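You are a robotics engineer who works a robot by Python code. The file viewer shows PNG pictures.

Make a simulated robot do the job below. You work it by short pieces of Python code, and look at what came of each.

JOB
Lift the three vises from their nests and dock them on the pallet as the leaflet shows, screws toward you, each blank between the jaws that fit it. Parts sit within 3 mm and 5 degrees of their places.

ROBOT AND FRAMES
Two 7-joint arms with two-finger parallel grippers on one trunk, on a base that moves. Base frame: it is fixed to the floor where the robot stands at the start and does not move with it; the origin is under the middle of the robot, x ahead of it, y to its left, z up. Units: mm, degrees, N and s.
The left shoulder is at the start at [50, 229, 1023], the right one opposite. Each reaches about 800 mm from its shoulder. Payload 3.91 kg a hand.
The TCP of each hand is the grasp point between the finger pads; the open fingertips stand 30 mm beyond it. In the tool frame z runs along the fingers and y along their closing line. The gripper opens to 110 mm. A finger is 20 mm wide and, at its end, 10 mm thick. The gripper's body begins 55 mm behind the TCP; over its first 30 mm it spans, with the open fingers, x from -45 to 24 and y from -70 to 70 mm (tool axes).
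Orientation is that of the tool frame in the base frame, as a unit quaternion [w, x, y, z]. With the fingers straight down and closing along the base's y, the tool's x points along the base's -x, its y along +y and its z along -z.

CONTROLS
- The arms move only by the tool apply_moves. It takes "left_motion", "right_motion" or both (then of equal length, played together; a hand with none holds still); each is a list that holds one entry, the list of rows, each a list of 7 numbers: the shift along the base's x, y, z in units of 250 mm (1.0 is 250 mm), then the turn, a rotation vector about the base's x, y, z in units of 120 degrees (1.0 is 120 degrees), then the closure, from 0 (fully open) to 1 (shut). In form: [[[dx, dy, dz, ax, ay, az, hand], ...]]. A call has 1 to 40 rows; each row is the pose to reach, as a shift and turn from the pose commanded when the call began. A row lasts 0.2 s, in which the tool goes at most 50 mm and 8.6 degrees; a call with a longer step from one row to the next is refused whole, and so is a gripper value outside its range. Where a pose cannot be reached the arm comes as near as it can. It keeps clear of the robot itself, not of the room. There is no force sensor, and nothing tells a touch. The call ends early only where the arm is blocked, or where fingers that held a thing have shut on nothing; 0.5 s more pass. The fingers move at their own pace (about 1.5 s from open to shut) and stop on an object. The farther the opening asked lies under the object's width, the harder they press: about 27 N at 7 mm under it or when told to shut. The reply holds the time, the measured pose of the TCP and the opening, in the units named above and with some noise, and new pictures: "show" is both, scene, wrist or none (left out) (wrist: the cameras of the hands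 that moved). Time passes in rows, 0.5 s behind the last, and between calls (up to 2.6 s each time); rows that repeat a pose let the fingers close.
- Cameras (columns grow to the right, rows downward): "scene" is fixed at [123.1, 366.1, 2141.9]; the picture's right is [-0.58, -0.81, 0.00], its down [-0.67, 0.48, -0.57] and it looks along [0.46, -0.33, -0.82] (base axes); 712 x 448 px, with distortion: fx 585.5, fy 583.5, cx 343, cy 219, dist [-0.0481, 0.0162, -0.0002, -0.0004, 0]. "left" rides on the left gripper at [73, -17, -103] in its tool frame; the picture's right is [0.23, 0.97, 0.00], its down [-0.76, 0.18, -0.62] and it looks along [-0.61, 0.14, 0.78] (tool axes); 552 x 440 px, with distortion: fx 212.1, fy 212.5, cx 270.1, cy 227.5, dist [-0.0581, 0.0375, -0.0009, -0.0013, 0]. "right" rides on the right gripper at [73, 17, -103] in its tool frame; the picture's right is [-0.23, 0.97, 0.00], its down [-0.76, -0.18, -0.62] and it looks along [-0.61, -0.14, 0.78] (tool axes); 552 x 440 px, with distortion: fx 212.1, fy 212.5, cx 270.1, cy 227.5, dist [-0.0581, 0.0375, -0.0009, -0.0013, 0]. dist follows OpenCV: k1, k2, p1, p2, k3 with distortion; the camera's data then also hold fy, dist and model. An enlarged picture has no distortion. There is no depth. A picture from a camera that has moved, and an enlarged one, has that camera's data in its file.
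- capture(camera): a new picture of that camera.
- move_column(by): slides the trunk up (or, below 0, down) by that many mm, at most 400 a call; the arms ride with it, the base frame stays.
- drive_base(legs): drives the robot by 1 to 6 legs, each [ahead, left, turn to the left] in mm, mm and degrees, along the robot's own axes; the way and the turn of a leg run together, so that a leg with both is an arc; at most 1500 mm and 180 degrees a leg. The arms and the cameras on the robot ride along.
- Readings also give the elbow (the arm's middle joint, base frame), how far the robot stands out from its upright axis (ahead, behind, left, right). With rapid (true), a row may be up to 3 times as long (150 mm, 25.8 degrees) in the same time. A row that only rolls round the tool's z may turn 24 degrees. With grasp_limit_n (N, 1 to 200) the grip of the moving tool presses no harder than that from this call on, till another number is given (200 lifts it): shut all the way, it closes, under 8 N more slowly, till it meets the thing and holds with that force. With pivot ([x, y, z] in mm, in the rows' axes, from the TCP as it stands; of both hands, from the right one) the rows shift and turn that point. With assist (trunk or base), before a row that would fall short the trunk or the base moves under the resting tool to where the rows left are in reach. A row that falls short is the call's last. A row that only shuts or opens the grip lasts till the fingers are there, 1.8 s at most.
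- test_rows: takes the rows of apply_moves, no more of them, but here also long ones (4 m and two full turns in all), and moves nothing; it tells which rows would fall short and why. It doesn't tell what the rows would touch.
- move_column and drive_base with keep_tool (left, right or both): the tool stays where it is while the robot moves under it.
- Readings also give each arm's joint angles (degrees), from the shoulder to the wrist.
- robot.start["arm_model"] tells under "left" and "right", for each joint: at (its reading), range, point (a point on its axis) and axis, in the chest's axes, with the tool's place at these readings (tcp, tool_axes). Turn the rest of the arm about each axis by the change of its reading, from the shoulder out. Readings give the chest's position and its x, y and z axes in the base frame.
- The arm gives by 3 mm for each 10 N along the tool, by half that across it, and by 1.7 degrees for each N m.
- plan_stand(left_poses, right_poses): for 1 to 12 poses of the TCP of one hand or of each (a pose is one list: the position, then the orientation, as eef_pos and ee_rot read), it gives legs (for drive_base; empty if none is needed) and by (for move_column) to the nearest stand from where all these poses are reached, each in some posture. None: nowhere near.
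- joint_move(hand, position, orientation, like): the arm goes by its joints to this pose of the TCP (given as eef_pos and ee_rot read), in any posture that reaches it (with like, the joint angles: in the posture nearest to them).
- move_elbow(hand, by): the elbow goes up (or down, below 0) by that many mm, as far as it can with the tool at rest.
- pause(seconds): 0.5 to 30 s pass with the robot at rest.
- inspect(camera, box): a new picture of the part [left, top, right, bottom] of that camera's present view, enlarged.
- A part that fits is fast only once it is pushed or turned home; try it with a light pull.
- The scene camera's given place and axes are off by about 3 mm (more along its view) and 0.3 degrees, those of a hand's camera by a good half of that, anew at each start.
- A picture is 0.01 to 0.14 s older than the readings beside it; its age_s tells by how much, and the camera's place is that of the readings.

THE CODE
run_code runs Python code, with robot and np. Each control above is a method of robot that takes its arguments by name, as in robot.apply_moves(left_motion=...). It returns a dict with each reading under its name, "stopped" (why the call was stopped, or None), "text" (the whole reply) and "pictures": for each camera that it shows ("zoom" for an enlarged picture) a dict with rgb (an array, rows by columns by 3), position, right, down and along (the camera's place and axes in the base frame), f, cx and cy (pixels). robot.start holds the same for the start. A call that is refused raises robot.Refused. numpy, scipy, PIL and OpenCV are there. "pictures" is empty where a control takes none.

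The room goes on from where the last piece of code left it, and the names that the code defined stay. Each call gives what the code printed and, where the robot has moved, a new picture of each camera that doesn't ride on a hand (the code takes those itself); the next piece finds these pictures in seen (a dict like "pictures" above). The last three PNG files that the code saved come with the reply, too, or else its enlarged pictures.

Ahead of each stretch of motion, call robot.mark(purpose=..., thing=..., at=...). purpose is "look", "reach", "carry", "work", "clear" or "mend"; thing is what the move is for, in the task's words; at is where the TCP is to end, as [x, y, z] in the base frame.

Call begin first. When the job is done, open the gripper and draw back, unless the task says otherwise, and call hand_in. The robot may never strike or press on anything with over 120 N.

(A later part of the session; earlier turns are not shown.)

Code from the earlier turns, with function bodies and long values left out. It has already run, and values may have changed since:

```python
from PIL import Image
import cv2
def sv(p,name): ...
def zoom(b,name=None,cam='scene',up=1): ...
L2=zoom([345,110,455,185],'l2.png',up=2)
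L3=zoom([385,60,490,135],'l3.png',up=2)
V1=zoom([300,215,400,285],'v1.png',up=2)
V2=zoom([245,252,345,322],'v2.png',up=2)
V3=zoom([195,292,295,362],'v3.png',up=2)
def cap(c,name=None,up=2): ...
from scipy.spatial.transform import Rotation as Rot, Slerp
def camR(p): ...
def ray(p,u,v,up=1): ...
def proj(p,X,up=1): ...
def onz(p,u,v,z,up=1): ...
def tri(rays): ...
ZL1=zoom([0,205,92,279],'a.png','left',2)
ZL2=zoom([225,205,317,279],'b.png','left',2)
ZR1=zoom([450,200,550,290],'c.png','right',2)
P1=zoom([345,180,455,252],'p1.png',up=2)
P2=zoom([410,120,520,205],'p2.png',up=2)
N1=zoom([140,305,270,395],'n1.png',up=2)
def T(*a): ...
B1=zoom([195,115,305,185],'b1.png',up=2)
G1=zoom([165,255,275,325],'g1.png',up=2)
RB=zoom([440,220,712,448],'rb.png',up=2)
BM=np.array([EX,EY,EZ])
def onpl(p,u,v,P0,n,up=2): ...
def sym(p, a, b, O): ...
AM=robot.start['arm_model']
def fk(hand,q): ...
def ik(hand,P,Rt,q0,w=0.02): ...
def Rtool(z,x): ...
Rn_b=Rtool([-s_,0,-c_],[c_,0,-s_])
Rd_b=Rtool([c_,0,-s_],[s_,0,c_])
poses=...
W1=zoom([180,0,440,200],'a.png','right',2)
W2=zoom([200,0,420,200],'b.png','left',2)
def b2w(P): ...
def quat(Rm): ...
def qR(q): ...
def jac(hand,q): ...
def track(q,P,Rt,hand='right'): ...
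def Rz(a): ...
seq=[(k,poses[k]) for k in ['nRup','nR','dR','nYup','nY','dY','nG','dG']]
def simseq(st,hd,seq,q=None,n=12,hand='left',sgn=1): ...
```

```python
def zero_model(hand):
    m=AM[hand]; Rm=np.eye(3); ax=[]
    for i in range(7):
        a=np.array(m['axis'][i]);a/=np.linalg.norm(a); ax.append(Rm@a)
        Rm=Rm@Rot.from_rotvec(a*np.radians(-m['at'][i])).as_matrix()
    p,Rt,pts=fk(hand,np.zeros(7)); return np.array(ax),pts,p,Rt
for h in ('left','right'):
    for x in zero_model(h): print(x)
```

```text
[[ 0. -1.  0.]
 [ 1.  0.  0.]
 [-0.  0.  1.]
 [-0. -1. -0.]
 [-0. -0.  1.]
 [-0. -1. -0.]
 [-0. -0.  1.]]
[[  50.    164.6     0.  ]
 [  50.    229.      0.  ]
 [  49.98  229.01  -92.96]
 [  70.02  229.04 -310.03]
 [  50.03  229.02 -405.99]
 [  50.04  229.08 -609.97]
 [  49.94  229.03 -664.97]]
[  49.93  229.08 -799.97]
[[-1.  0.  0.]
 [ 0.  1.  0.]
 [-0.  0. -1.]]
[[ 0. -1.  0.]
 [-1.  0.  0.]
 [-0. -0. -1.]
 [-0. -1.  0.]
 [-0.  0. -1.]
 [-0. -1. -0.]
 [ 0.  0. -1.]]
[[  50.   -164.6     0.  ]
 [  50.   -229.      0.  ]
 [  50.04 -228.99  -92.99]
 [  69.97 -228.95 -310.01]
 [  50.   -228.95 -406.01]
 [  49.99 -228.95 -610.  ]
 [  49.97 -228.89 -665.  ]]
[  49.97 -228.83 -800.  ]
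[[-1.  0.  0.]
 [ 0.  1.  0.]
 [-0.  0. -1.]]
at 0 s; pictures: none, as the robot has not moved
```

```python
def Ry_(a): c,s=np.cos(a),np.sin(a); return np.array([[c,0,s],[0,1,0],[-s,0,c]])
PS=np.radians(np.arange(-60,151,5))
Mir=np.diag([1.,-1,1]); T0=np.diag([-1.,1,-1]); RG=np.array(AM['left']['range'])
def aik(hand,P,Rt,ps=PS):
    # chest frame; returns q for each swivel (0 = elbow down, +90 = elbow out), branch j6>0, |j2|<90
    if hand=='right': P=Mir@P; Rt=Mir@Rt@Mir
    W=P-190*Rt[:,2]-np.array([50,229,0]); d=np.linalg.norm(W)
    a=np.hypot(310,20);b=np.hypot(300,20)
    c=(d*d-a*a-b*b)/(2*a*b)
    if abs(c)>1: return None,None
    q4=np.arccos(c)+np.arctan2(20,310)+np.arctan2(20,300)
    E0=np.array([20,0,-310.]);W0=E0+Ry_(-q4)@np.array([-20,0,-300.])
    u0=W0/d;v0=E0-u0*(E0@u0);v0/=np.linalg.norm(v0);F0=np.array([u0,v0,np.cross(u0,v0)])
    u=W/d;dn=np.array([0,0,-1.]);dn-=u*(dn@u);dn/=np.linalg.norm(dn);ot=np.cross(u,dn)
    v=np.cos(ps)[:,None]*dn+np.sin(ps)[:,None]*ot
    F=np.stack([np.tile(u,(len(ps),1)),v,np.cross(u,v)],2); R3=F@F0
    e=Rot.from_matrix(R3).as_euler('YXZ',degrees=True)
    Rw=np.transpose(R3@Ry_(-q4),(0,2,1))@(Rt@T0.T)
    w=Rot.from_matrix(Rw).as_euler('ZYZ',degrees=True)
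    wr=lambda x:(x+180)%360-180
    q=np.c_[-e[:,0],e[:,1],e[:,2],np.full(len(ps),np.degrees(q4)),wr(w[:,0]+180),w[:,1],wr(w[:,2]+180)]
    el=R3@E0+np.array([50,229,0])
    if hand=='right': el=el@Mir
    return q,el
def marg(q): 
    return np.minimum(np.minimum(q-RG[:,0],RG[:,1]-q).min(1),np.minimum(np.minimum(q[:,5]-10,q[:,3]-25),95-q[:,1]))
p,Rt,_=fk('right',AM['right']['at']);q,el=aik('right',p,Rt);print(q[np.abs(q-AM['right']['at']).sum(1).argmin()])
poses['dGup']=([680,-686,970],Rd_b); poses['dRout']=([680,-386,990],Rd_b); poses['nYup']=([725,134,1010],Rn_b)
import warnings; warnings.filterwarnings('ignore')
def score(hand,st,hd,names,verbose=False):
    C=Rz(hd);ms=[]
    for n in names:
        P,Rt=poses[n];q,el=aik(hand,C.T@(np.array(P)-st),C.T@Rt)
        if q is None: return -99
        m=marg(q);ms.append(m.max())
        if verbose: ok=np.degrees(PS[m>3]); print('   ',n,round(m.max()),q[m.argmax()].round(0),'swivel',round(np.degrees(PS[m.argmax()])),ok.min() if len(ok) else None,ok.max() if len(ok) else None)
        elif m.max()<0: return m.max()
    return min(ms)
import itertools
for hand,ys in (('right',range(-300,61,40)),('left',range(-600,-299,40))):
    res=[]
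    for x,y,z,hd in itertools.product((280,330,380),ys,(1100,1160,1220,1280),(-30,-15,0,15,30)):
        res.append((round(score(hand,np.array([x,y,z]),hd,['nYup','dG']+list(poses)),1),x,y,z,hd))
    res.sort(reverse=True);print(hand,res[:12]); score(hand,np.array(res[0][1:4]),res[0][4],poses,True)
```

```text
[124.09  35.33 -73.61 102.12 -51.44 115.89 -99.79]
right [(np.float64(14.5), 330, 20, 1280, 15), (np.float64(14.1), 280, 60, 1160, 0), (np.float64(13.8), 280, -20, 1280, 30), (np.float64(13.5), 330, 60, 1220, 0), (np.float64(12.9), 380, 20, 1280, 15), (np.float64(12.8), 280, -20, 1280, 15), (np.float64(12.1), 380, 20, 1280, 0), (np.float64(11.4), 280, 60, 1100, 0), (np.float64(11.3), 380, 60, 1220, 15), (np.float64(11.2), 280, 60, 1160, 15), (np.float64(11.1), 280, 20, 1220, 30), (np.float64(11.0), 330, 20, 1280, 0)]
    nR 34 [  79.   61. -110.  106.  -81.   76.   56.] swivel 105 65.0 125.00000000000001
    nRup 30 [  97.   61. -115.  105.  -70.   85.   54.] swivel 105 75.0 119.99999999999999
    nG 39 [  79.   36. -108.   97.  -77.   74.   71.] swivel 100 50.0 135.0
    nY 33 [ 74.  10. -99.  73. -77.  79.  75.] swivel 90 35.0 140.0
    nYup 35 [  87.   12. -104.   78.  -65.   80.   76.] swivel 100 50.0 145.0
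    dR 23 [ -37.    0.   45.  114. -108.   33.  -53.] swivel 45 -59.99999999999999 100.0
    dY 37 [-27.  14.  64.  88. -92.  51. -70.] swivel 40 -55.0 100.0
    dG 15 [  12.   43.  117.   40. -145.   85. -102.] swivel -35 -50.0 150.0
    dRout 15 [ -36.   -7.   59.  129. -111.   50.  -45.] swivel 40 -40.0 75.0
    dGup 33 [ -11.   36.   93.   58. -107.   80.  -80.] swivel 10 -50.0 95.0
left [(np.float64(9.4), 280, -400, 1280, -30), (np.float64(7.7), 330, -400, 1280, -30), (np.float64(5.5), 280, -360, 1220, -30), (np.float64(5.0), 280, -440, 1280, -30), (np.float64(4.5), 330, -480, 1280, -15), (np.float64(4.2), 280, -440, 1280, -15), (np.float64(4.0), 280, -440, 1220, -15), (np.float64(3.8), 380, -400, 1280, -30), (np.float64(3.6), 330, -440, 1280, -15), (np.float64(3.3), 380, -440, 1280, -30), (np.float64(3.3), 380, -520, 1280, 0), (np.float64(3.1), 330, -440, 1280, -30)]
    nR 21 [-13.  74.  -7. 105. -93.  93.  45.] swivel 90 -59.99999999999999 115.0
    nRup 13 [ -3.  82.  -7. 104. -82. 100.  45.] swivel 90 80.0 100.0
    nG 17 [-47.  66.  33.  92. -99.  98.  18.] swivel 90 -59.99999999999999 150.0
    nY 19 [ 50.  35. 100.  64. 101.  96. -74.] swivel -60 -59.99999999999999 105.00000000000001
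    nYup 12 [ 57.  37.  92.  69.  96. 103. -79.] swivel -60 -59.99999999999999 85.0
    dR 26 [-25.   3. -19. 118. 118.  55.  67.] swivel -10 -35.0 80.0
    dY 29 [  9.   7. -52.  96. 127.  86.  82.] swivel 15 -29.999999999999996 125.00000000000001
    dG 11 [ 38. -12. -74.  57. 149.  92. 100.] swivel 40 5.0 115.0
    dRout 9 [-33. -10. -20. 135. 118.  54.  47.] swivel -30 -40.0 45.0
    dGup 11 [ 37. -12. -71.  72. 146. 102.  91.] swivel 35 10.0 115.0
at 0 s; pictures: none, as the robot has not moved
```

```python
src=np.float32([[601,688],[920,452],[956,587],[640,825]])/2
dst=np.float32([[60,150],[60+468*2.7,150],[60+468*2.7,150+148*2.7],[60,150+148*2.7]])
H=cv2.getPerspectiveTransform(src,dst)
Image.fromarray(cv2.warpPerspective(L3['rgb'],H,(1400,700),flags=cv2.INTER_CUBIC)).save('a.png')
Image.fromarray(L2['rgb'][60:240,330:540]).resize((1260,1080),Image.LANCZOS).save('b.png')
def blank(p,top,bot,zt=851):
    hs=[]
    for i,b in bot:
        B=onz(p,*b,zt,2);o,r=ray(p,*top[i],2);t=((B-o)[:2]@r[:2])/(r[:2]@r[:2]);hs.append((o+t*r)[2])
    z=np.mean(hs);C=np.array([BM@onz(p,*t,z,2) for t in top])
    e=[C[(i+1)%4]-C[i] for i in range(4)]
    print('h',np.array(hs)-zt,'c',C.mean(0),'sides',[round(np.linalg.norm(x),1) for x in e],'ang',[round(np.degrees(np.arctan2(x[1],x[0])),1) for x in e])
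blank(N1,[(298,455),(457,107),(382,88),(220,436)],[(0,(356,544)),(1,(509,204)),(3,(281,525))])
blank(G1,[(460,569),(962,298),(882,170),(383,434)],[(0,(540,754)),(1,(1019,495))])
blank(B1,[(718,487),(794,222),(678,211),(599,477)],[(0,(755,677)),(1,(829,415)),(3,(639,666))])
```

```text
h [54.31 54.62 54.26] c [841.54 265.86 905.4 ] sides [np.float64(89.0), np.float64(19.1), np.float64(89.4), np.float64(19.1)] ang [np.float64(-57.8), np.float64(31.9), np.float64(122.3), np.float64(-147.0)]
h [76.92 78.59] c [851.53 112.56 928.76] sides [np.float64(102.1), np.float64(32.6), np.float64(102.1), np.float64(32.8)] ang [np.float64(-100.1), np.float64(-10.2), np.float64(79.7), np.float64(169.9)]
h [64.42 64.41 64.01] c [1163.87 -224.42  915.28] sides [np.float64(78.8), np.float64(26.5), np.float64(79.3), np.float64(26.3)] ang [np.float64(-50.5), np.float64(39.5), np.float64(129.6), np.float64(-139.5)]
at 0 s; pictures: a.png, b.png
```

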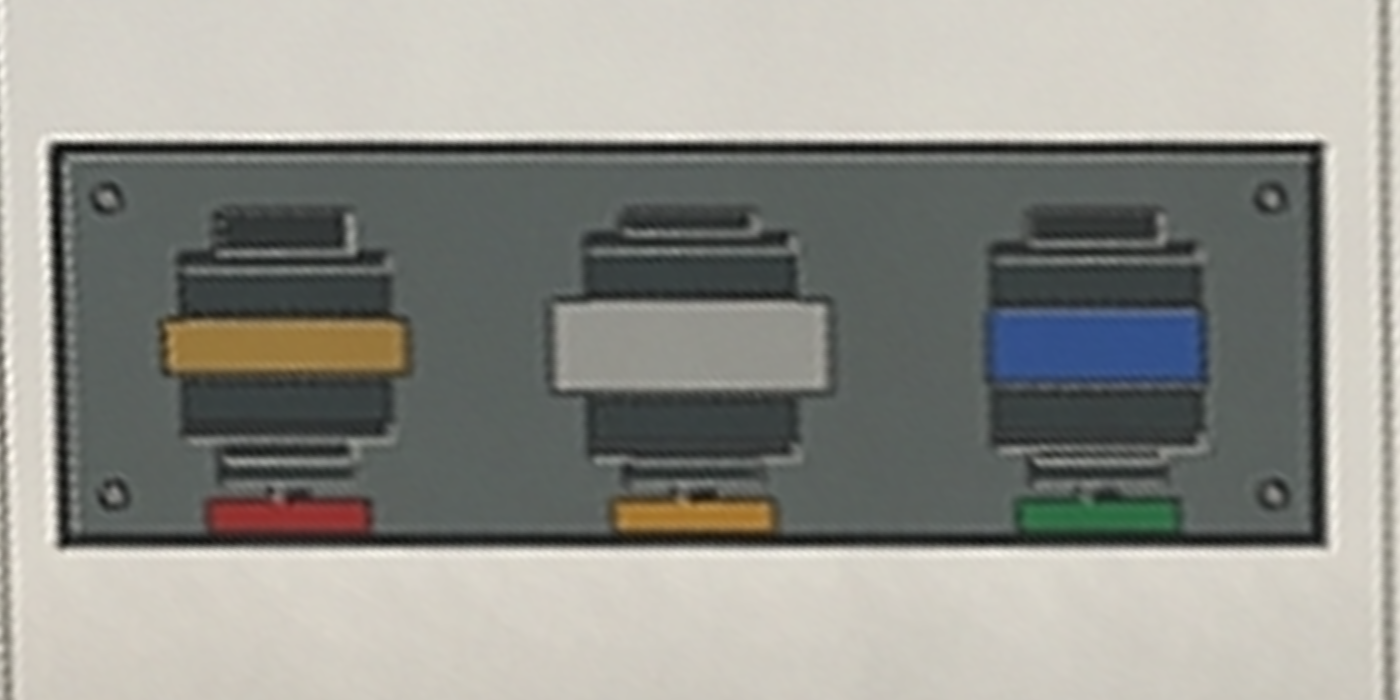

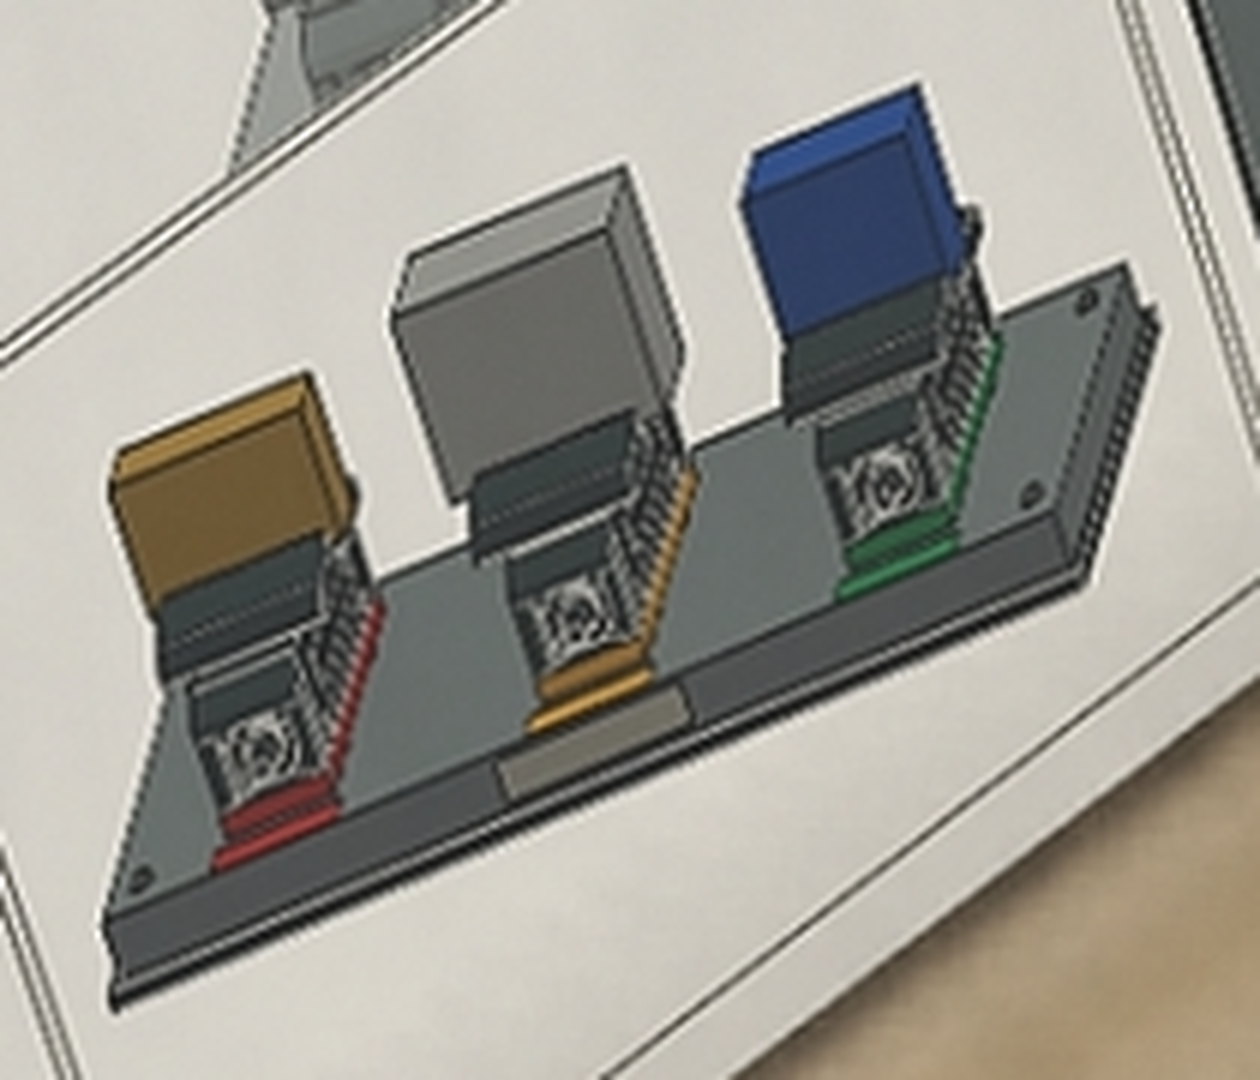

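```python
def mark(purpose,thing,Pb): robot.mark(purpose=purpose,thing=thing,at=[round(float(x),1) for x in b2w(Pb)])
mark('reach','red vise',[715.5,-166,932])
r=robot.move_column(by=240); print(r['text'])
r=robot.drive_base(legs=[[363,-5,23]]); print(r['text']); last=r
CL=cap('left','cl.png');CR=cap('right','cr.png')
```

```text
clock: 3.5
left_eef_pos: [378.5, 175.0, 1354.3]
left_ee_rot: [-0.001, -0.001, 1.0, -0.001]
left_width: 109.9
left_joint angles: [124.2, 39.8, -81.6, 96.7, -57.6, 115.1, -113.7]
left_elbow: [256.7, 410.4, 1404.4]
right_eef_pos: [325.9, -134.8, 1368.6]
right_ee_rot: [0.0, -0.001, 1.0, 0.0]
right_width: 110.0
right_joint angles: [125.2, 35.6, -75.1, 102.2, -50.9, 115.1, -100.4]
right_elbow: [262.3, -394.6, 1418.9]
trunk travel left (down, up): [-483.0, 20.0]
robot x, y, heading: [0.0, -1.5, -0.3]
stands out: [424.0, 295.0, 478.0, 460.0]
chest position: [-0.7, -1.4, 1262.6]
chest axes: [[1.0, 0.0, 0.0], [0.0, 1.0, 0.0], [0.0, 0.0, 1.0]]
clock: 6.1
left_eef_pos: [636.0, 374.6, 1354.6]
left_ee_rot: [0.0, -0.199, 0.98, 0.0]
left_width: 109.9
left_joint angles: [124.3, 39.8, -81.6, 96.6, -57.6, 115.1, -113.7]
left_elbow: [432.6, 544.5, 1407.1]
right_eef_pos: [706.2, 67.8, 1367.2]
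right_ee_rot: [0.0, -0.198, 0.98, 0.0]
right_width: 110.0
right_joint angles: [125.3, 35.6, -75.1, 102.1, -50.9, 115.1, -100.5]
right_elbow: [748.9, -194.4, 1419.0]
trunk travel left (down, up): [-483.0, 20.0]
robot x, y, heading: [355.1, 68.3, 22.6]
stands out: [424.0, 295.0, 478.0, 459.0]
chest position: [354.0, 67.1, 1262.4]
chest axes: [[0.9217, 0.3878, -0.0004], [-0.3878, 0.9217, -0.0001], [0.0003, 0.0002, 1.0]]
at 6 s; pictures: scene, cl.png, cr.png
```

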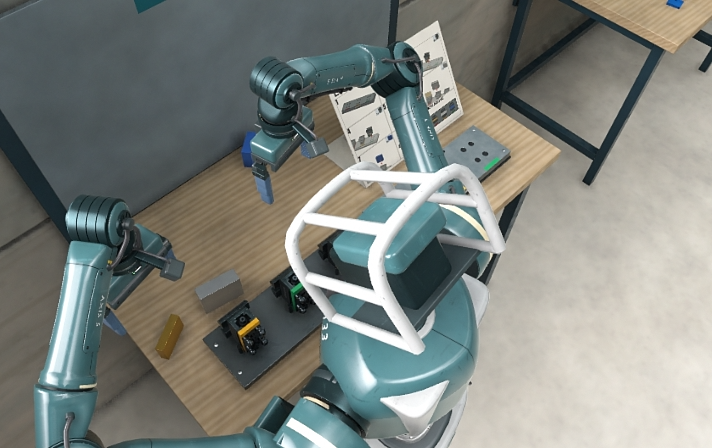

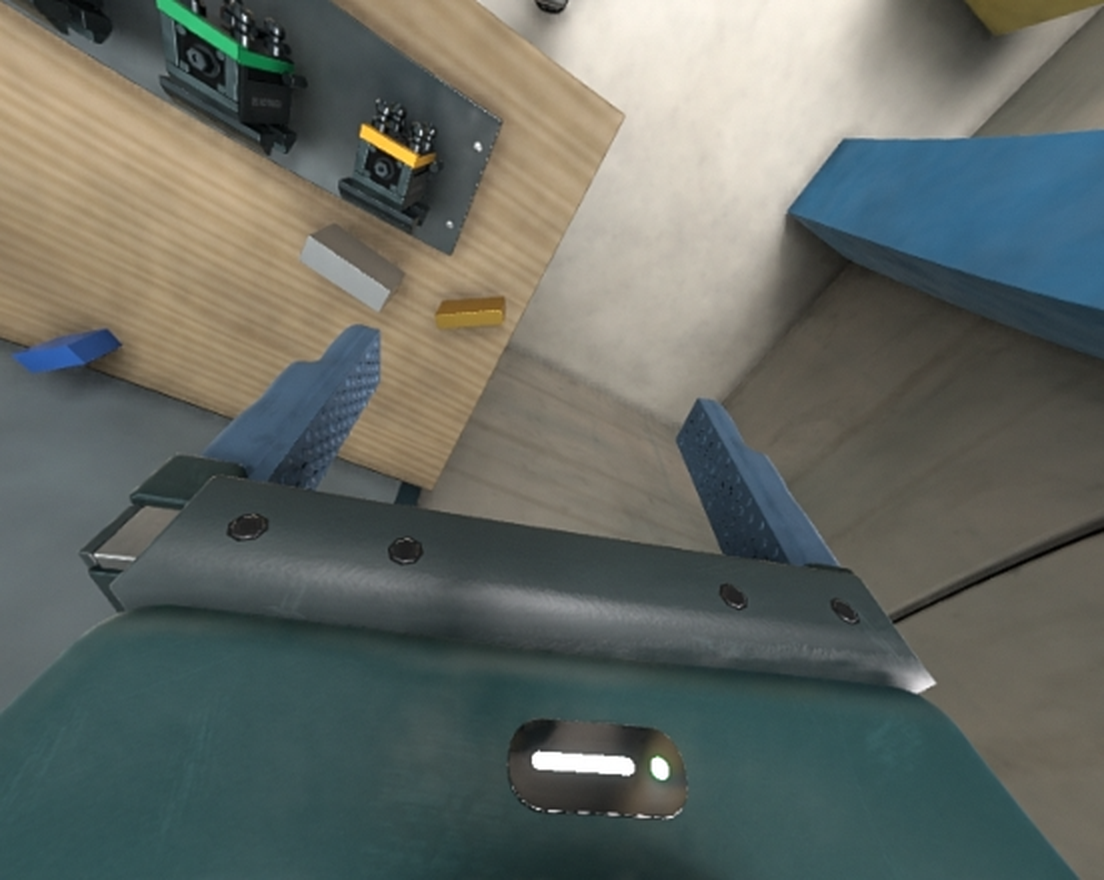

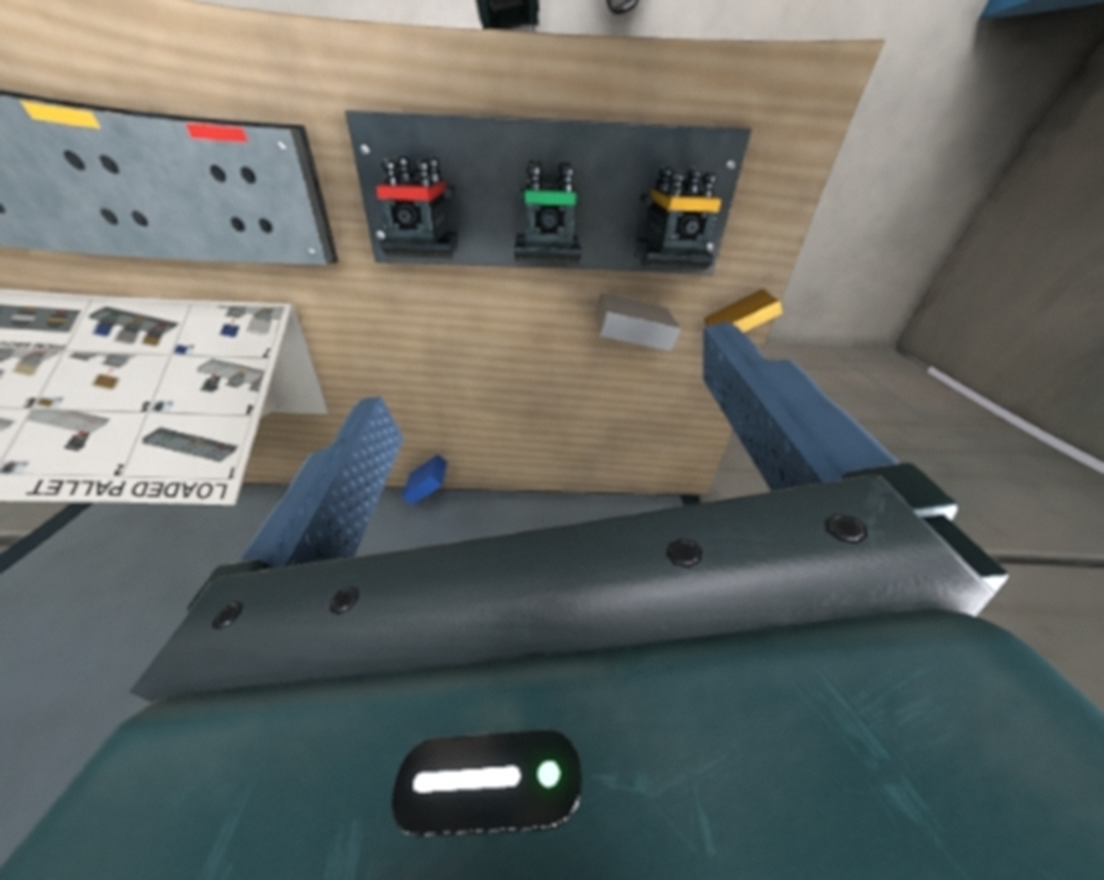

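```python
st1=last
A1=zoom([85,55,177,140],'a.png','right',2)
A2=zoom([165,50,257,140],'b.png','right',2)
A3=zoom([300,58,400,140],'c.png','right',2)
```

```text
at 6 s; pictures: a.png, b.png, c.png
```

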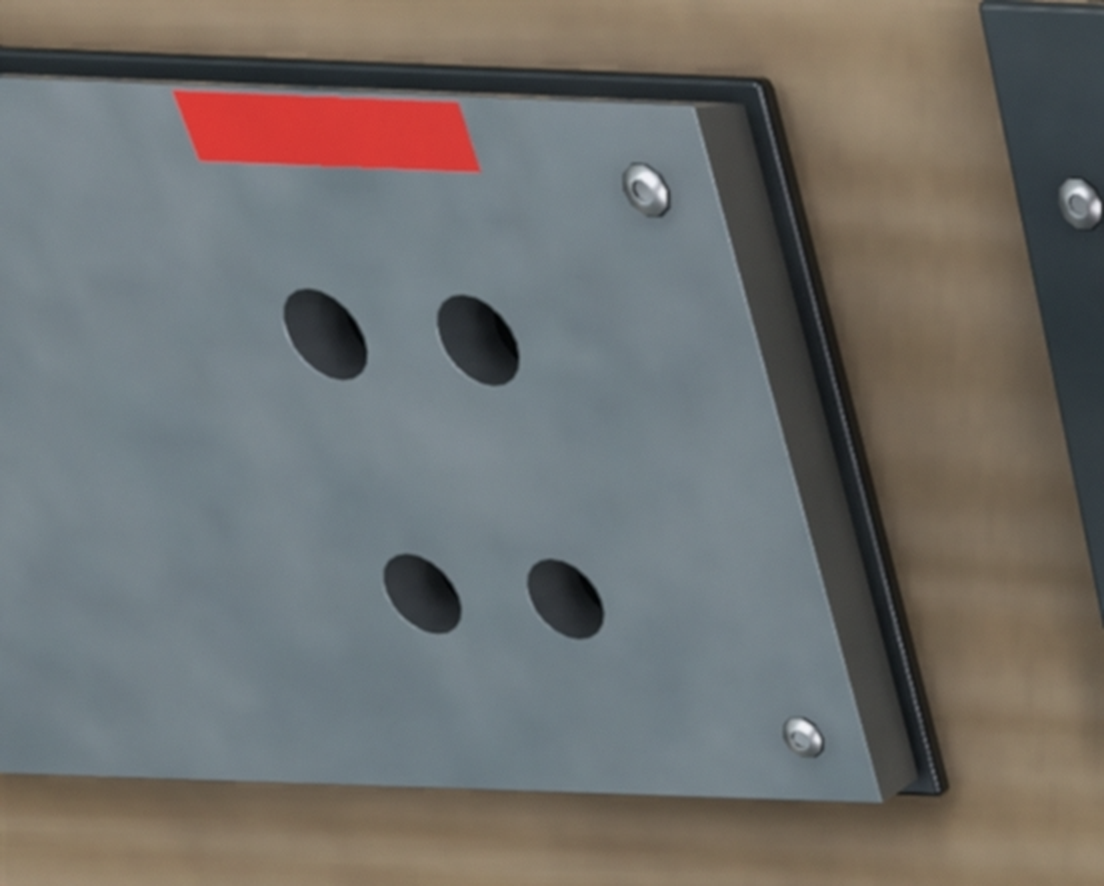

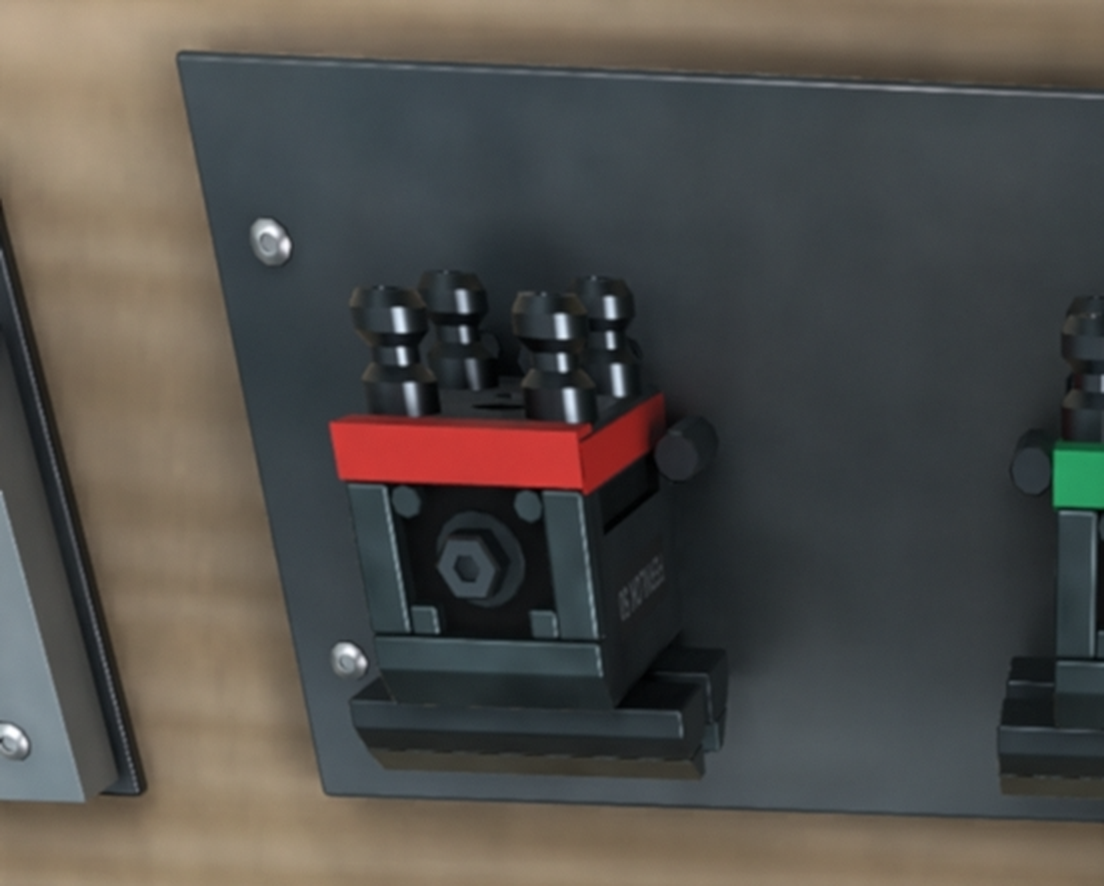

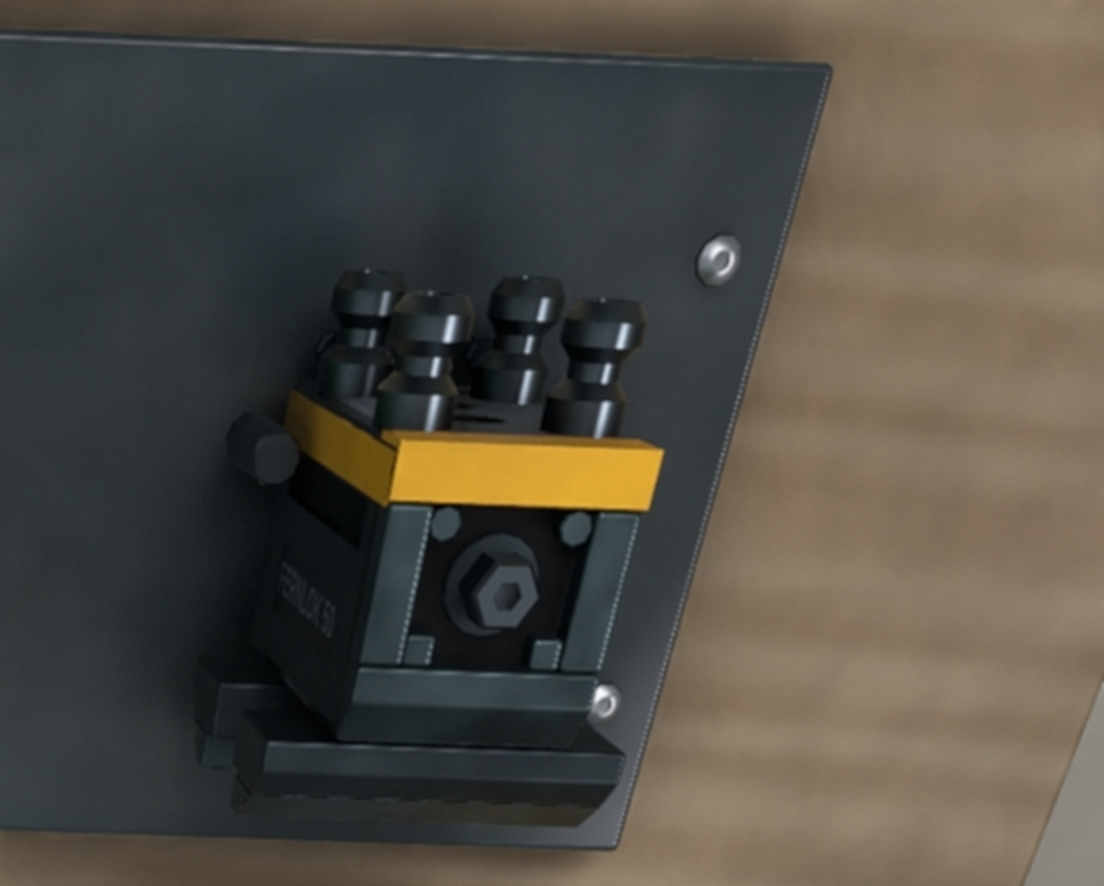

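```python
A4=zoom([162,45,260,130],'a.png','left',2)
A5=zoom([145,100,260,175],'b.png','left',2)
A6=zoom([0,40,92,125],'c.png','right',2)
A7=zoom([170,205,262,279],None,'right',2)
A8=zoom([0,140,92,214],None,'left',2)
A9=zoom([68,0,160,80],None,'left',2)
A10=zoom([228,68,320,142],None,'right',2)
```

```text
at 6 s; pictures: a.png, b.png, c.png
```

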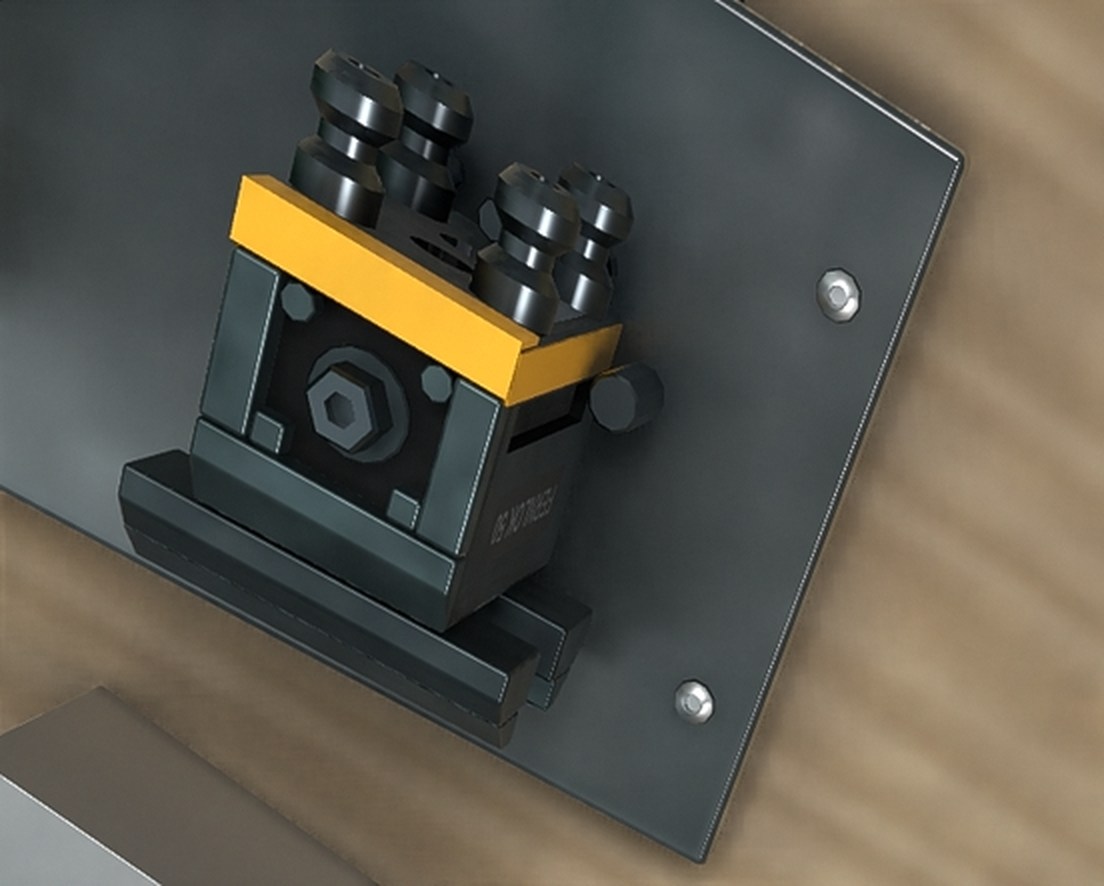

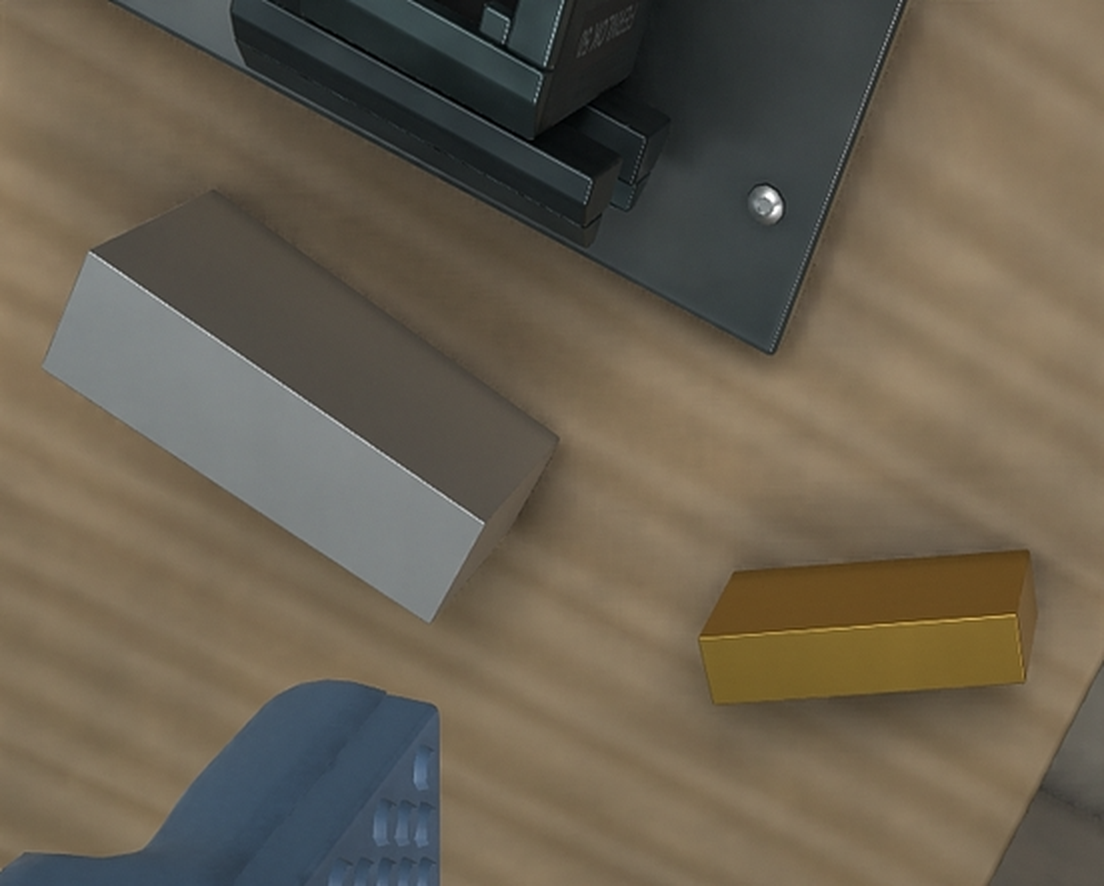

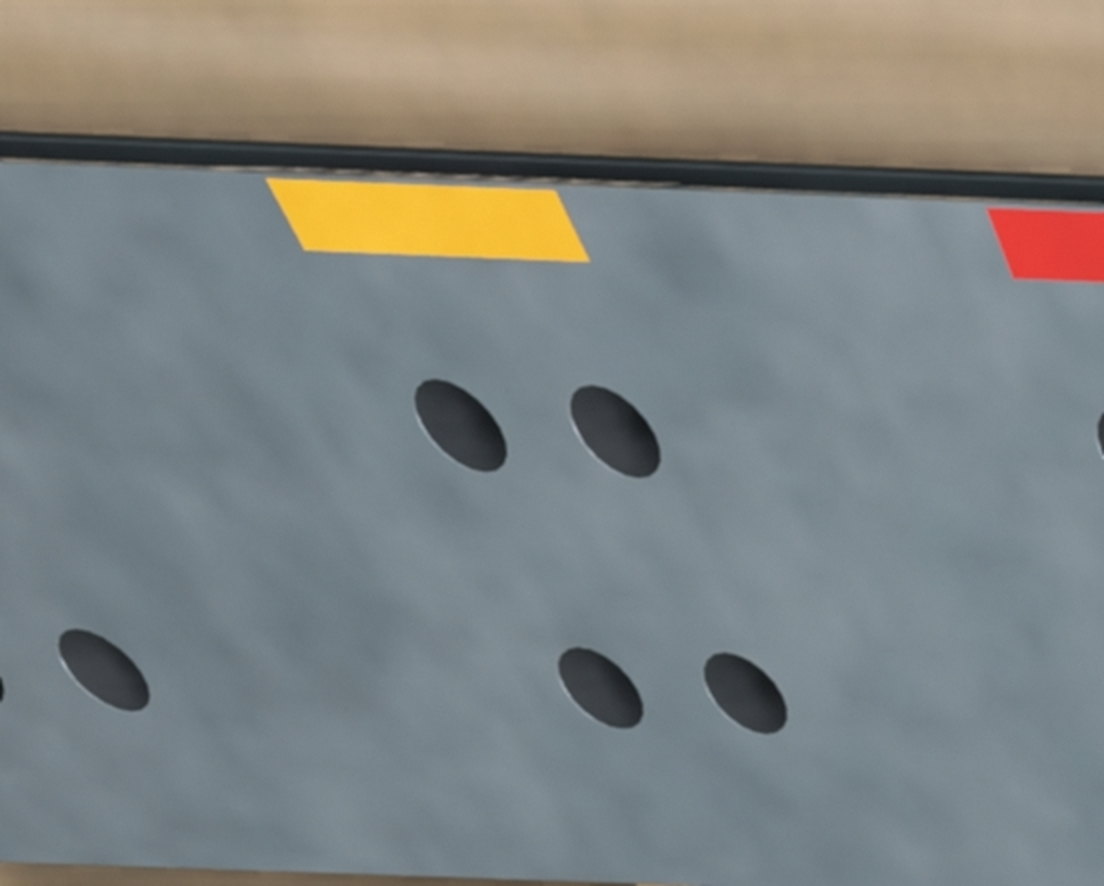

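```python
PAR={};PRI={};OBS=[]
def par(n,v,s):
    if n not in PAR: PAR[n]=np.array(v,float).ravel(); PRI[n]=(np.array(v,float).ravel(),np.ones(np.size(v))*np.array(s,float))
par('m_scene',[0]*6,[3,3,6,.3,.3,.3]);par('m_left',[0]*6,[1.7,1.7,2.5,.17,.17,.17]);par('m_right',[0]*6,[1.7,1.7,2.5,.17,.17,.17])
def rvm(v): return cv2.Rodrigues(np.radians(np.array(v,float)))[0]
SHOT={}
def shot(name,cam,p):
    SHOT[name]=(cam,BM@np.array(p['position'],float),BM@camR(p).T)
    if cam!='scene': par('s_'+name,[0]*6,[.7,.7,.7,.1,.1,.1])
def campose(name,P):
    cam,o,Rc=SHOT[name];m=P['m_'+cam];o=o+Rc@m[:3];Rc=Rc@rvm(m[3:])
    if cam!='scene': s=P['s_'+name];o=o+s[:3];Rc=rvm(s[3:])@Rc
    return o,Rc
def ob(sh,p,lst,up=2,sig=1.5):
    for key,u,v in lst:
        OBS.append((sh,key,((u+.5)/up-.5-p['cx'])/p['f'],((v+.5)/up-.5-p['cy'])/p['f'],p['f']*up/sig))
par('pal',[720.6,-536,882,0],[20,20,20,3]); par('pitch',[26,17,150],[.1,.1,.2])
RN=rvm([0,90,0])
for c,y in (('R',-166),('G',-16),('Y',134)): par('n'+c,[690,y,923,0,0,0],[20,20,20,.2,.2,3])
par('g',[10,17,13.5],[.01,3,3]); GI={'R':0,'Y':1,'G':2}
VF=dict(b0=[-50,25.3,0],b1=[-50,25.3,10],e=[-48,25,40],hex=[-55,0,25],stud=[26,17,-22],jt=[24,38.5,56])
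for k,v in VF.items(): par('v_'+k,v,[5,5,5])
PRI['v_b0'][1][2]=.01; PRI['v_hex'][1][1]=.01; PRI['v_stud'][1][:2]=.05
PF=dict(cn=[-69,229],cf=[69,229],mi=[-56,30],mo=[-68,30])
for k,v in PF.items(): par('p_'+k,v,10)
def point(key,P):
    t=key[0]
    if t=='pt': return P['pt_'+key[1]]
    if t=='pl': return np.r_[P['pl_'+key[1]],P['z_'+key[2]]]
    if t in('hole','pf'):
        if t=='hole': l=np.array([key[2]*P['pitch'][0],key[3]*P['pitch'][1]+(1-GI[key[1]])*P['pitch'][2],0])
        else: f=P['p_'+key[2]]; l=np.array([f[0],key[3]*f[1]+(1-GI[key[1]])*P['pitch'][2],0])
        return P['pal'][:3]+rvm([0,0,P['pal'][3]])@l
    if t=='v':  # ('v',posename,feature,side,jaw side)
        pn=key[1];f=P['v_'+key[2]].copy();f[1]*=key[3]
        if key[2][0]=='j': f[0]=(f[0]+P['g'][GI[pn[1]]])*key[4]+P['joff'][0]
        elif key[2]=='stud': f[0]*=key[4]
        return P[pn][:3]+rvm(P[pn][3:])@((RN@f) if pn[0]=='n' else f)
par('joff',[0],[.5])
def solve(show=True):
    names=list(PAR);ix=np.cumsum([0]+[len(PAR[n]) for n in names])
    mu=np.concatenate([PRI[n][0] for n in names]);sg=np.concatenate([PRI[n][1] for n in names])
    keys=list({o[1] for o in OBS});ki=np.array([keys.index(o[1]) for o in OBS]);sn=list(SHOT);si=np.array([sn.index(o[0]) for o in OBS])
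    D=np.array([o[2:] for o in OBS])
    class Tr(dict):
        def __getitem__(s,k): s.used.add(k); return dict.__getitem__(s,k)
    def deps(fn,k):
        t=Tr(PAR);t.used=set();fn(k,t);return t.used
    kd=[deps(point,k) for k in keys];sd=[deps(campose,s) for s in sn]
    un=lambda x:{n:x[ix[i]:ix[i+1]] for i,n in enumerate(names)}
    def rr(X,O,Rc):
        c=np.einsum('nji,nj->ni',Rc[si],X[ki]-O[si]);return ((c[:,:2]/c[:,2:]-D[:,:2])*D[:,2:]).ravel()
    def ev(P):
        cp=[campose(s,P) for s in sn];return np.array([point(k,P) for k in keys]),np.array([c[0] for c in cp]),np.array([c[1] for c in cp])
    x=np.concatenate([PAR[n] for n in names])
    for it in range(8):
        X,O,Rc=ev(un(x));r0=rr(X,O,Rc);J=np.zeros((len(r0),len(x)))
        for i,n in enumerate(names):
            kk=[j for j in range(len(keys)) if n in kd[j]];ss=[j for j in range(len(sn)) if n in sd[j]]
            for c in range(ix[i],ix[i+1]):
                x2=x.copy();x2[c]+=1e-4;P=un(x2);X2,O2,R2=X.copy(),O.copy(),Rc.copy()
                for j in kk: X2[j]=point(keys[j],P)
                for j in ss: O2[j],R2[j]=campose(sn[j],P)
                J[:,c]=(rr(X2,O2,R2)-r0)/1e-4
        w=np.ones(len(r0)) if it<2 else 1/(1+(r0/3)**2)
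        Hs=J.T@(J*w[:,None])+np.diag(1/sg**2);x=x-np.linalg.solve(Hs,J.T@(w*r0)+(x-mu)/sg**2)
    PAR.update({k:v.copy() for k,v in un(x).items()});global SD,COV;COV=np.linalg.inv(Hs);SD=un(np.sqrt(np.diag(COV)))
    r0=rr(*ev(PAR)).reshape(-1,2);print('rms',np.sqrt((r0**2).mean()).round(2))
    for o,e in zip(OBS,r0):
        if np.abs(e).max()>3: print('  out',o[0],o[1],e)
def showp(*ns):
    for n in ns: print(n,PAR[n],'+-',SD[n])
shot('S','scene',P1);shot('L0','left',ZL1);shot('R0','right',ZR1);shot('L1','left',A4);shot('R1','right',A1)
Hh=lambda c,a,w:('hole',c,a,w)
ob('S',P1,[(Hh('R',-1,1),772,492),(Hh('R',-1,-1),881.5,402),(Hh('R',1,-1),704.5,259),(Hh('R',1,1),595,347),(('pf','Y','cn',1),717,793),(('pf','Y','cf',1),243,392),(('pf','R','mi',1),838,617),(('pf','R','mi',-1),1032,455),(('pf','R','mo',1),880,652),(('pf','R','mo',-1),1074,488)])
ob('S',P2,[(Hh('Y',-1,1),474,724),(Hh('Y',-1,-1),560,653),(Hh('Y',1,-1),411,541),(Hh('Y',1,1),325,610),(Hh('G',-1,1),842,421.5),(Hh('G',-1,-1),922,356),(Hh('G',1,-1),773.5,251.5),(Hh('G',1,1),693.5,315.5),(('pf','Y','cn',-1),1193,327),(('pf','Y','cf',-1),797,55)])
ob('L0',ZL1,[(Hh('R',-1,1),408,517),(Hh('R',-1,-1),213,505),(Hh('R',1,-1),384,693),(('pf','Y','cn',1),638,362),(('pf','R','mi',1),381,399),(('pf','R','mo',1),340,347)])
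ob('R1',A1,[(Hh('R',-1,1),478,340),(Hh('R',-1,-1),325,334),(Hh('R',1,-1),422,594),(Hh('R',1,1),565,599),(('pf','Y','cn',1),695,107),(('pf','Y','cf',1),881,802),(('pf','R','mi',1),481,172),(('pf','R','mi',-1),199,160),(('pf','R','mo',1),459,102),(('pf','R','mo',-1),173,90)])
ob('R1',A6,[(Hh('Y',-1,1),615,432),(Hh('Y',-1,-1),460.5,426),(Hh('Y',1,-1),600,688),(Hh('Y',1,1),745,693),(Hh('G',1,1),103.5,670)])
for n,v in dict(nsl=[667,197],nfl=[773,197],nsr=[667,-229],ncl=[633,211],ncr=[633,-243],ncf=[805,211]).items(): par('pl_'+n,v,50)
par('z_ns',[872],20);par('z_np',[870],20);par('z_tab',[851],20)
K=lambda n,z:('pl',n,z)
ob('S',N1,[(K('nsl','ns'),1057,662),(K('nfl','ns'),823,391),(K('ncl','np'),1104,815),(K('ncf','np'),692,340)])
ob('S',V1,[(K('nsr','ns'),1036,567),(K('ncr','np'),1209,644)])
ob('L0',ZL2,[(K('nsl','ns'),801,573),(K('ncl','np'),905,438)]);ob('R0',ZR1,[(K('nsl','ns'),496,248),(K('ncl','np'),601,104)])
ob('R1',A2,[(K('nsr','ns'),268,242),(K('ncr','np'),177,53)]);ob('R1',A3,[(K('nsl','ns'),721,260),(K('nfl','ns'),605,704),(K('ncl','np'),831,66),(K('ncf','np'),617,850)])
ob('L1',A4,[(K('nsl','ns'),837,296),(K('nfl','ns'),693,703),(K('ncl','np'),962,158),(K('ncf','np'),703,864)])
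def vv(pn,*l): return [(('v',pn)+tuple(k),u,v) for k,u,v in l]
ob('S',V1,vv('nR',(('b0',1),616,495),(('b0',-1),815,335),(('b1',-1),779,302),(('b1',1),581,459),(('hex',1),622,314),(('jt',1,-1),357,393),(('jt',-1,-1),657,160),(('stud',1,-1),729,610),(('stud',-1,-1),862,503),(('stud',1,1),727,747),(('stud',-1,1),855,641),(('jt',1,1),371,582)))
ob('S',V2,vv('nG',(('b0',1),695,522),(('b0',-1),912,347),(('b1',-1),876,312),(('b1',1),659,485),(('hex',1),711,326),(('jt',1,-1),441,394),(('jt',-1,-1),767,145),(('stud',1,-1),822,637),(('stud',-1,-1),965,521),(('stud',1,1),839,766),(('stud',-1,1),977,651),(('jt',1,1),483,588)))
ob('S',V3,vv('nY',(('b0',1),657,556),(('b0',-1),892,364),(('b1',-1),856,326),(('b1',1),622,516),(('hex',1),679,346),(('jt',1,-1),405,402),(('jt',-1,-1),755,129),(('stud',1,-1),796,668),(('stud',-1,-1),950,541),(('stud',1,1),833,783),(('stud',-1,1),982,659),(('jt',1,1),485,595)))
ob('R1',A2,vv('nR',(('b0',1),577,432),(('b0',-1),330,423),(('b1',-1),339,480),(('b1',1),583,490),(('hex',1),466,567),(('jt',1,-1),682,712),(('jt',-1,-1),350,700)))
ob('R1',A3,vv('nY',(('b0',1),663,450),(('b0',-1),400,440),(('b1',-1),389,501),(('b1',1),649,511),(('hex',1),508,596),(('jt',1,-1),624,755),(('jt',-1,-1),268,742)))
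ob('L1',A4,vv('nY',(('b0',1),520,341),(('b0',-1),244,176),(('b1',-1),230,237),(('b1',1),504,402),(('hex',1),339,409),(('jt',1,-1),507,674),(('jt',-1,-1),124,465),(('jt',1,1),593,608)))
ob('R0',ZR1,vv('nY',(('b0',1),647,714),(('stud',1,-1),518,556),(('stud',1,1),321,383)))
ob('L0',ZL2,vv('nY',(('stud',1,1),551,654),(('stud',-1,1),368,642)))
for n in 'abcd': par('pl_br'+n,[841,266],100);par('pl_gr'+n,[851,112],100)
par('z_br',[905],20);par('z_gr',[928],20)
ob('S',N1,[(K('bra','br'),298,455),(K('brb','br'),457,107),(K('brc','br'),382,88),(K('brd','br'),220,436),(K('bra','tab'),356,544),(K('brb','tab'),509,204)])
ob('L1',A5,[(K('bra','br'),1016,615),(K('brb','br'),699,637),(K('brc','br'),714,704),(K('brd','br'),1025,682),(K('bra','tab'),1029,550),(K('brb','tab'),734,572)])
ob('R0',ZR1,[(K('bra','br'),934,656),(K('brd','br'),959,686),(K('bra','tab'),729,496)])
ob('S',G1,[(K('gra','gr'),460,569),(K('grb','gr'),962,298),(K('grc','gr'),882,170),(K('grd','gr'),383,434),(K('gra','tab'),540,754)])
ob('L1',A5,[(K('gra','gr'),484,523),(K('grb','gr'),90,251),(K('grc','gr'),43,368),(K('grd','gr'),430,622),(K('gra','tab'),560,437)])
import time;t0=time.time();solve();print(time.time()-t0);showp(*[n for n in PAR if not n.startswith('pl_n')])
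```

```text
rms 0.55
0.1336371898651123
m_scene [ 1.32 -0.72 -0.4   0.07  0.   -0.08] +- [1.65 1.7  1.89 0.06 0.08 0.09]
m_left [-0.08 -0.19 -0.64 -0.03 -0.   -0.05] +- [1.19 1.24 1.6  0.1  0.1  0.1 ]
m_right [-0.48 -0.35  0.2  -0.02  0.06 -0.08] +- [1.21 1.24 1.67 0.1  0.09 0.1 ]
pal [ 721.34 -538.12  884.01    0.09] +- [1.97 1.5  1.78 0.11]
pitch [ 25.96  17.   149.95] +- [0.06 0.06 0.18]
nR [ 690.78 -168.65  922.71   -0.18   -0.03    0.13] +- [1.58 1.33 1.78 0.13 0.14 0.16]
nG [689.63 -18.1  924.3   -0.18   0.1   -0.11] +- [1.91 1.54 3.21 0.13 0.14 0.17]
nY [690.46 131.28 922.    -0.12   0.05   0.1 ] +- [1.45 1.27 1.69 0.1  0.12 0.13]
g [10.   16.91 13.09] +- [0.01 0.41 0.48]
v_b0 [-50.97  25.35  -0.  ] +- [0.28 0.09 0.01]
v_b1 [-50.94  25.36   9.99] +- [0.35 0.09 0.13]
v_e [-48.  25.  40.] +- [5. 5. 5.]
v_hex [-57.08   0.    24.77] +- [0.43 0.01 0.18]
v_stud [ 25.99  16.98 -21.63] +- [0.05 0.04 0.17]
v_jt [24.57 38.1  56.33] +- [0.33 0.1  0.18]
p_cn [-69.64 229.91] +- [0.21 0.33]
p_cf [ 69.33 229.8 ] +- [0.26 0.36]
p_mi [-56.94  30.06] +- [0.17 0.15]
p_mo [-68.86  30.07] +- [0.17 0.15]
joff [0.3] +- [0.35]
s_L0 [-0.03  0.03 -0.28  0.05  0.02  0.01] +- [0.63 0.62 0.61 0.08 0.08 0.08]
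s_R0 [-0.43  0.34 -0.28  0.03  0.1   0.05] +- [0.65 0.64 0.64 0.08 0.08 0.08]
s_L1 [-0.   -0.05  0.3  -0.05 -0.05  0.01] +- [0.62 0.63 0.6  0.08 0.08 0.08]
s_R1 [ 0.5  -0.23  0.23  0.01 -0.11 -0.01] +- [0.63 0.63 0.63 0.08 0.08 0.08]
z_ns [873.63] +- [1.74]
z_np [870.43] +- [1.73]
z_tab [850.88] +- [1.87]
pl_bra [810.17 296.21] +- [1.56 1.44]
pl_gra [845.37 163.24] +- [1.61 1.44]
pl_brb [857.78 220.74] +- [1.6  1.47]
pl_grb [827.59  62.62] +- [1.63 1.44]
pl_brc [874.18 230.95] +- [1.62 1.48]
pl_grc [859.93  56.84] +- [1.67 1.47]
pl_brd [826.28 306.46] +- [1.57 1.46]
pl_grd [877.73 157.49] +- [1.68 1.47]
z_br [904.92] +- [1.81]
z_gr [927.94] +- [1.88]
at 6 s; pictures: none, as the robot has not moved
```

```python
F1=zoom([335,150,465,255],'a.png','right',2)
F2=zoom([100,190,225,290],'b.png','right',2)
```

```text
at 6 s; pictures: a.png, b.png
```

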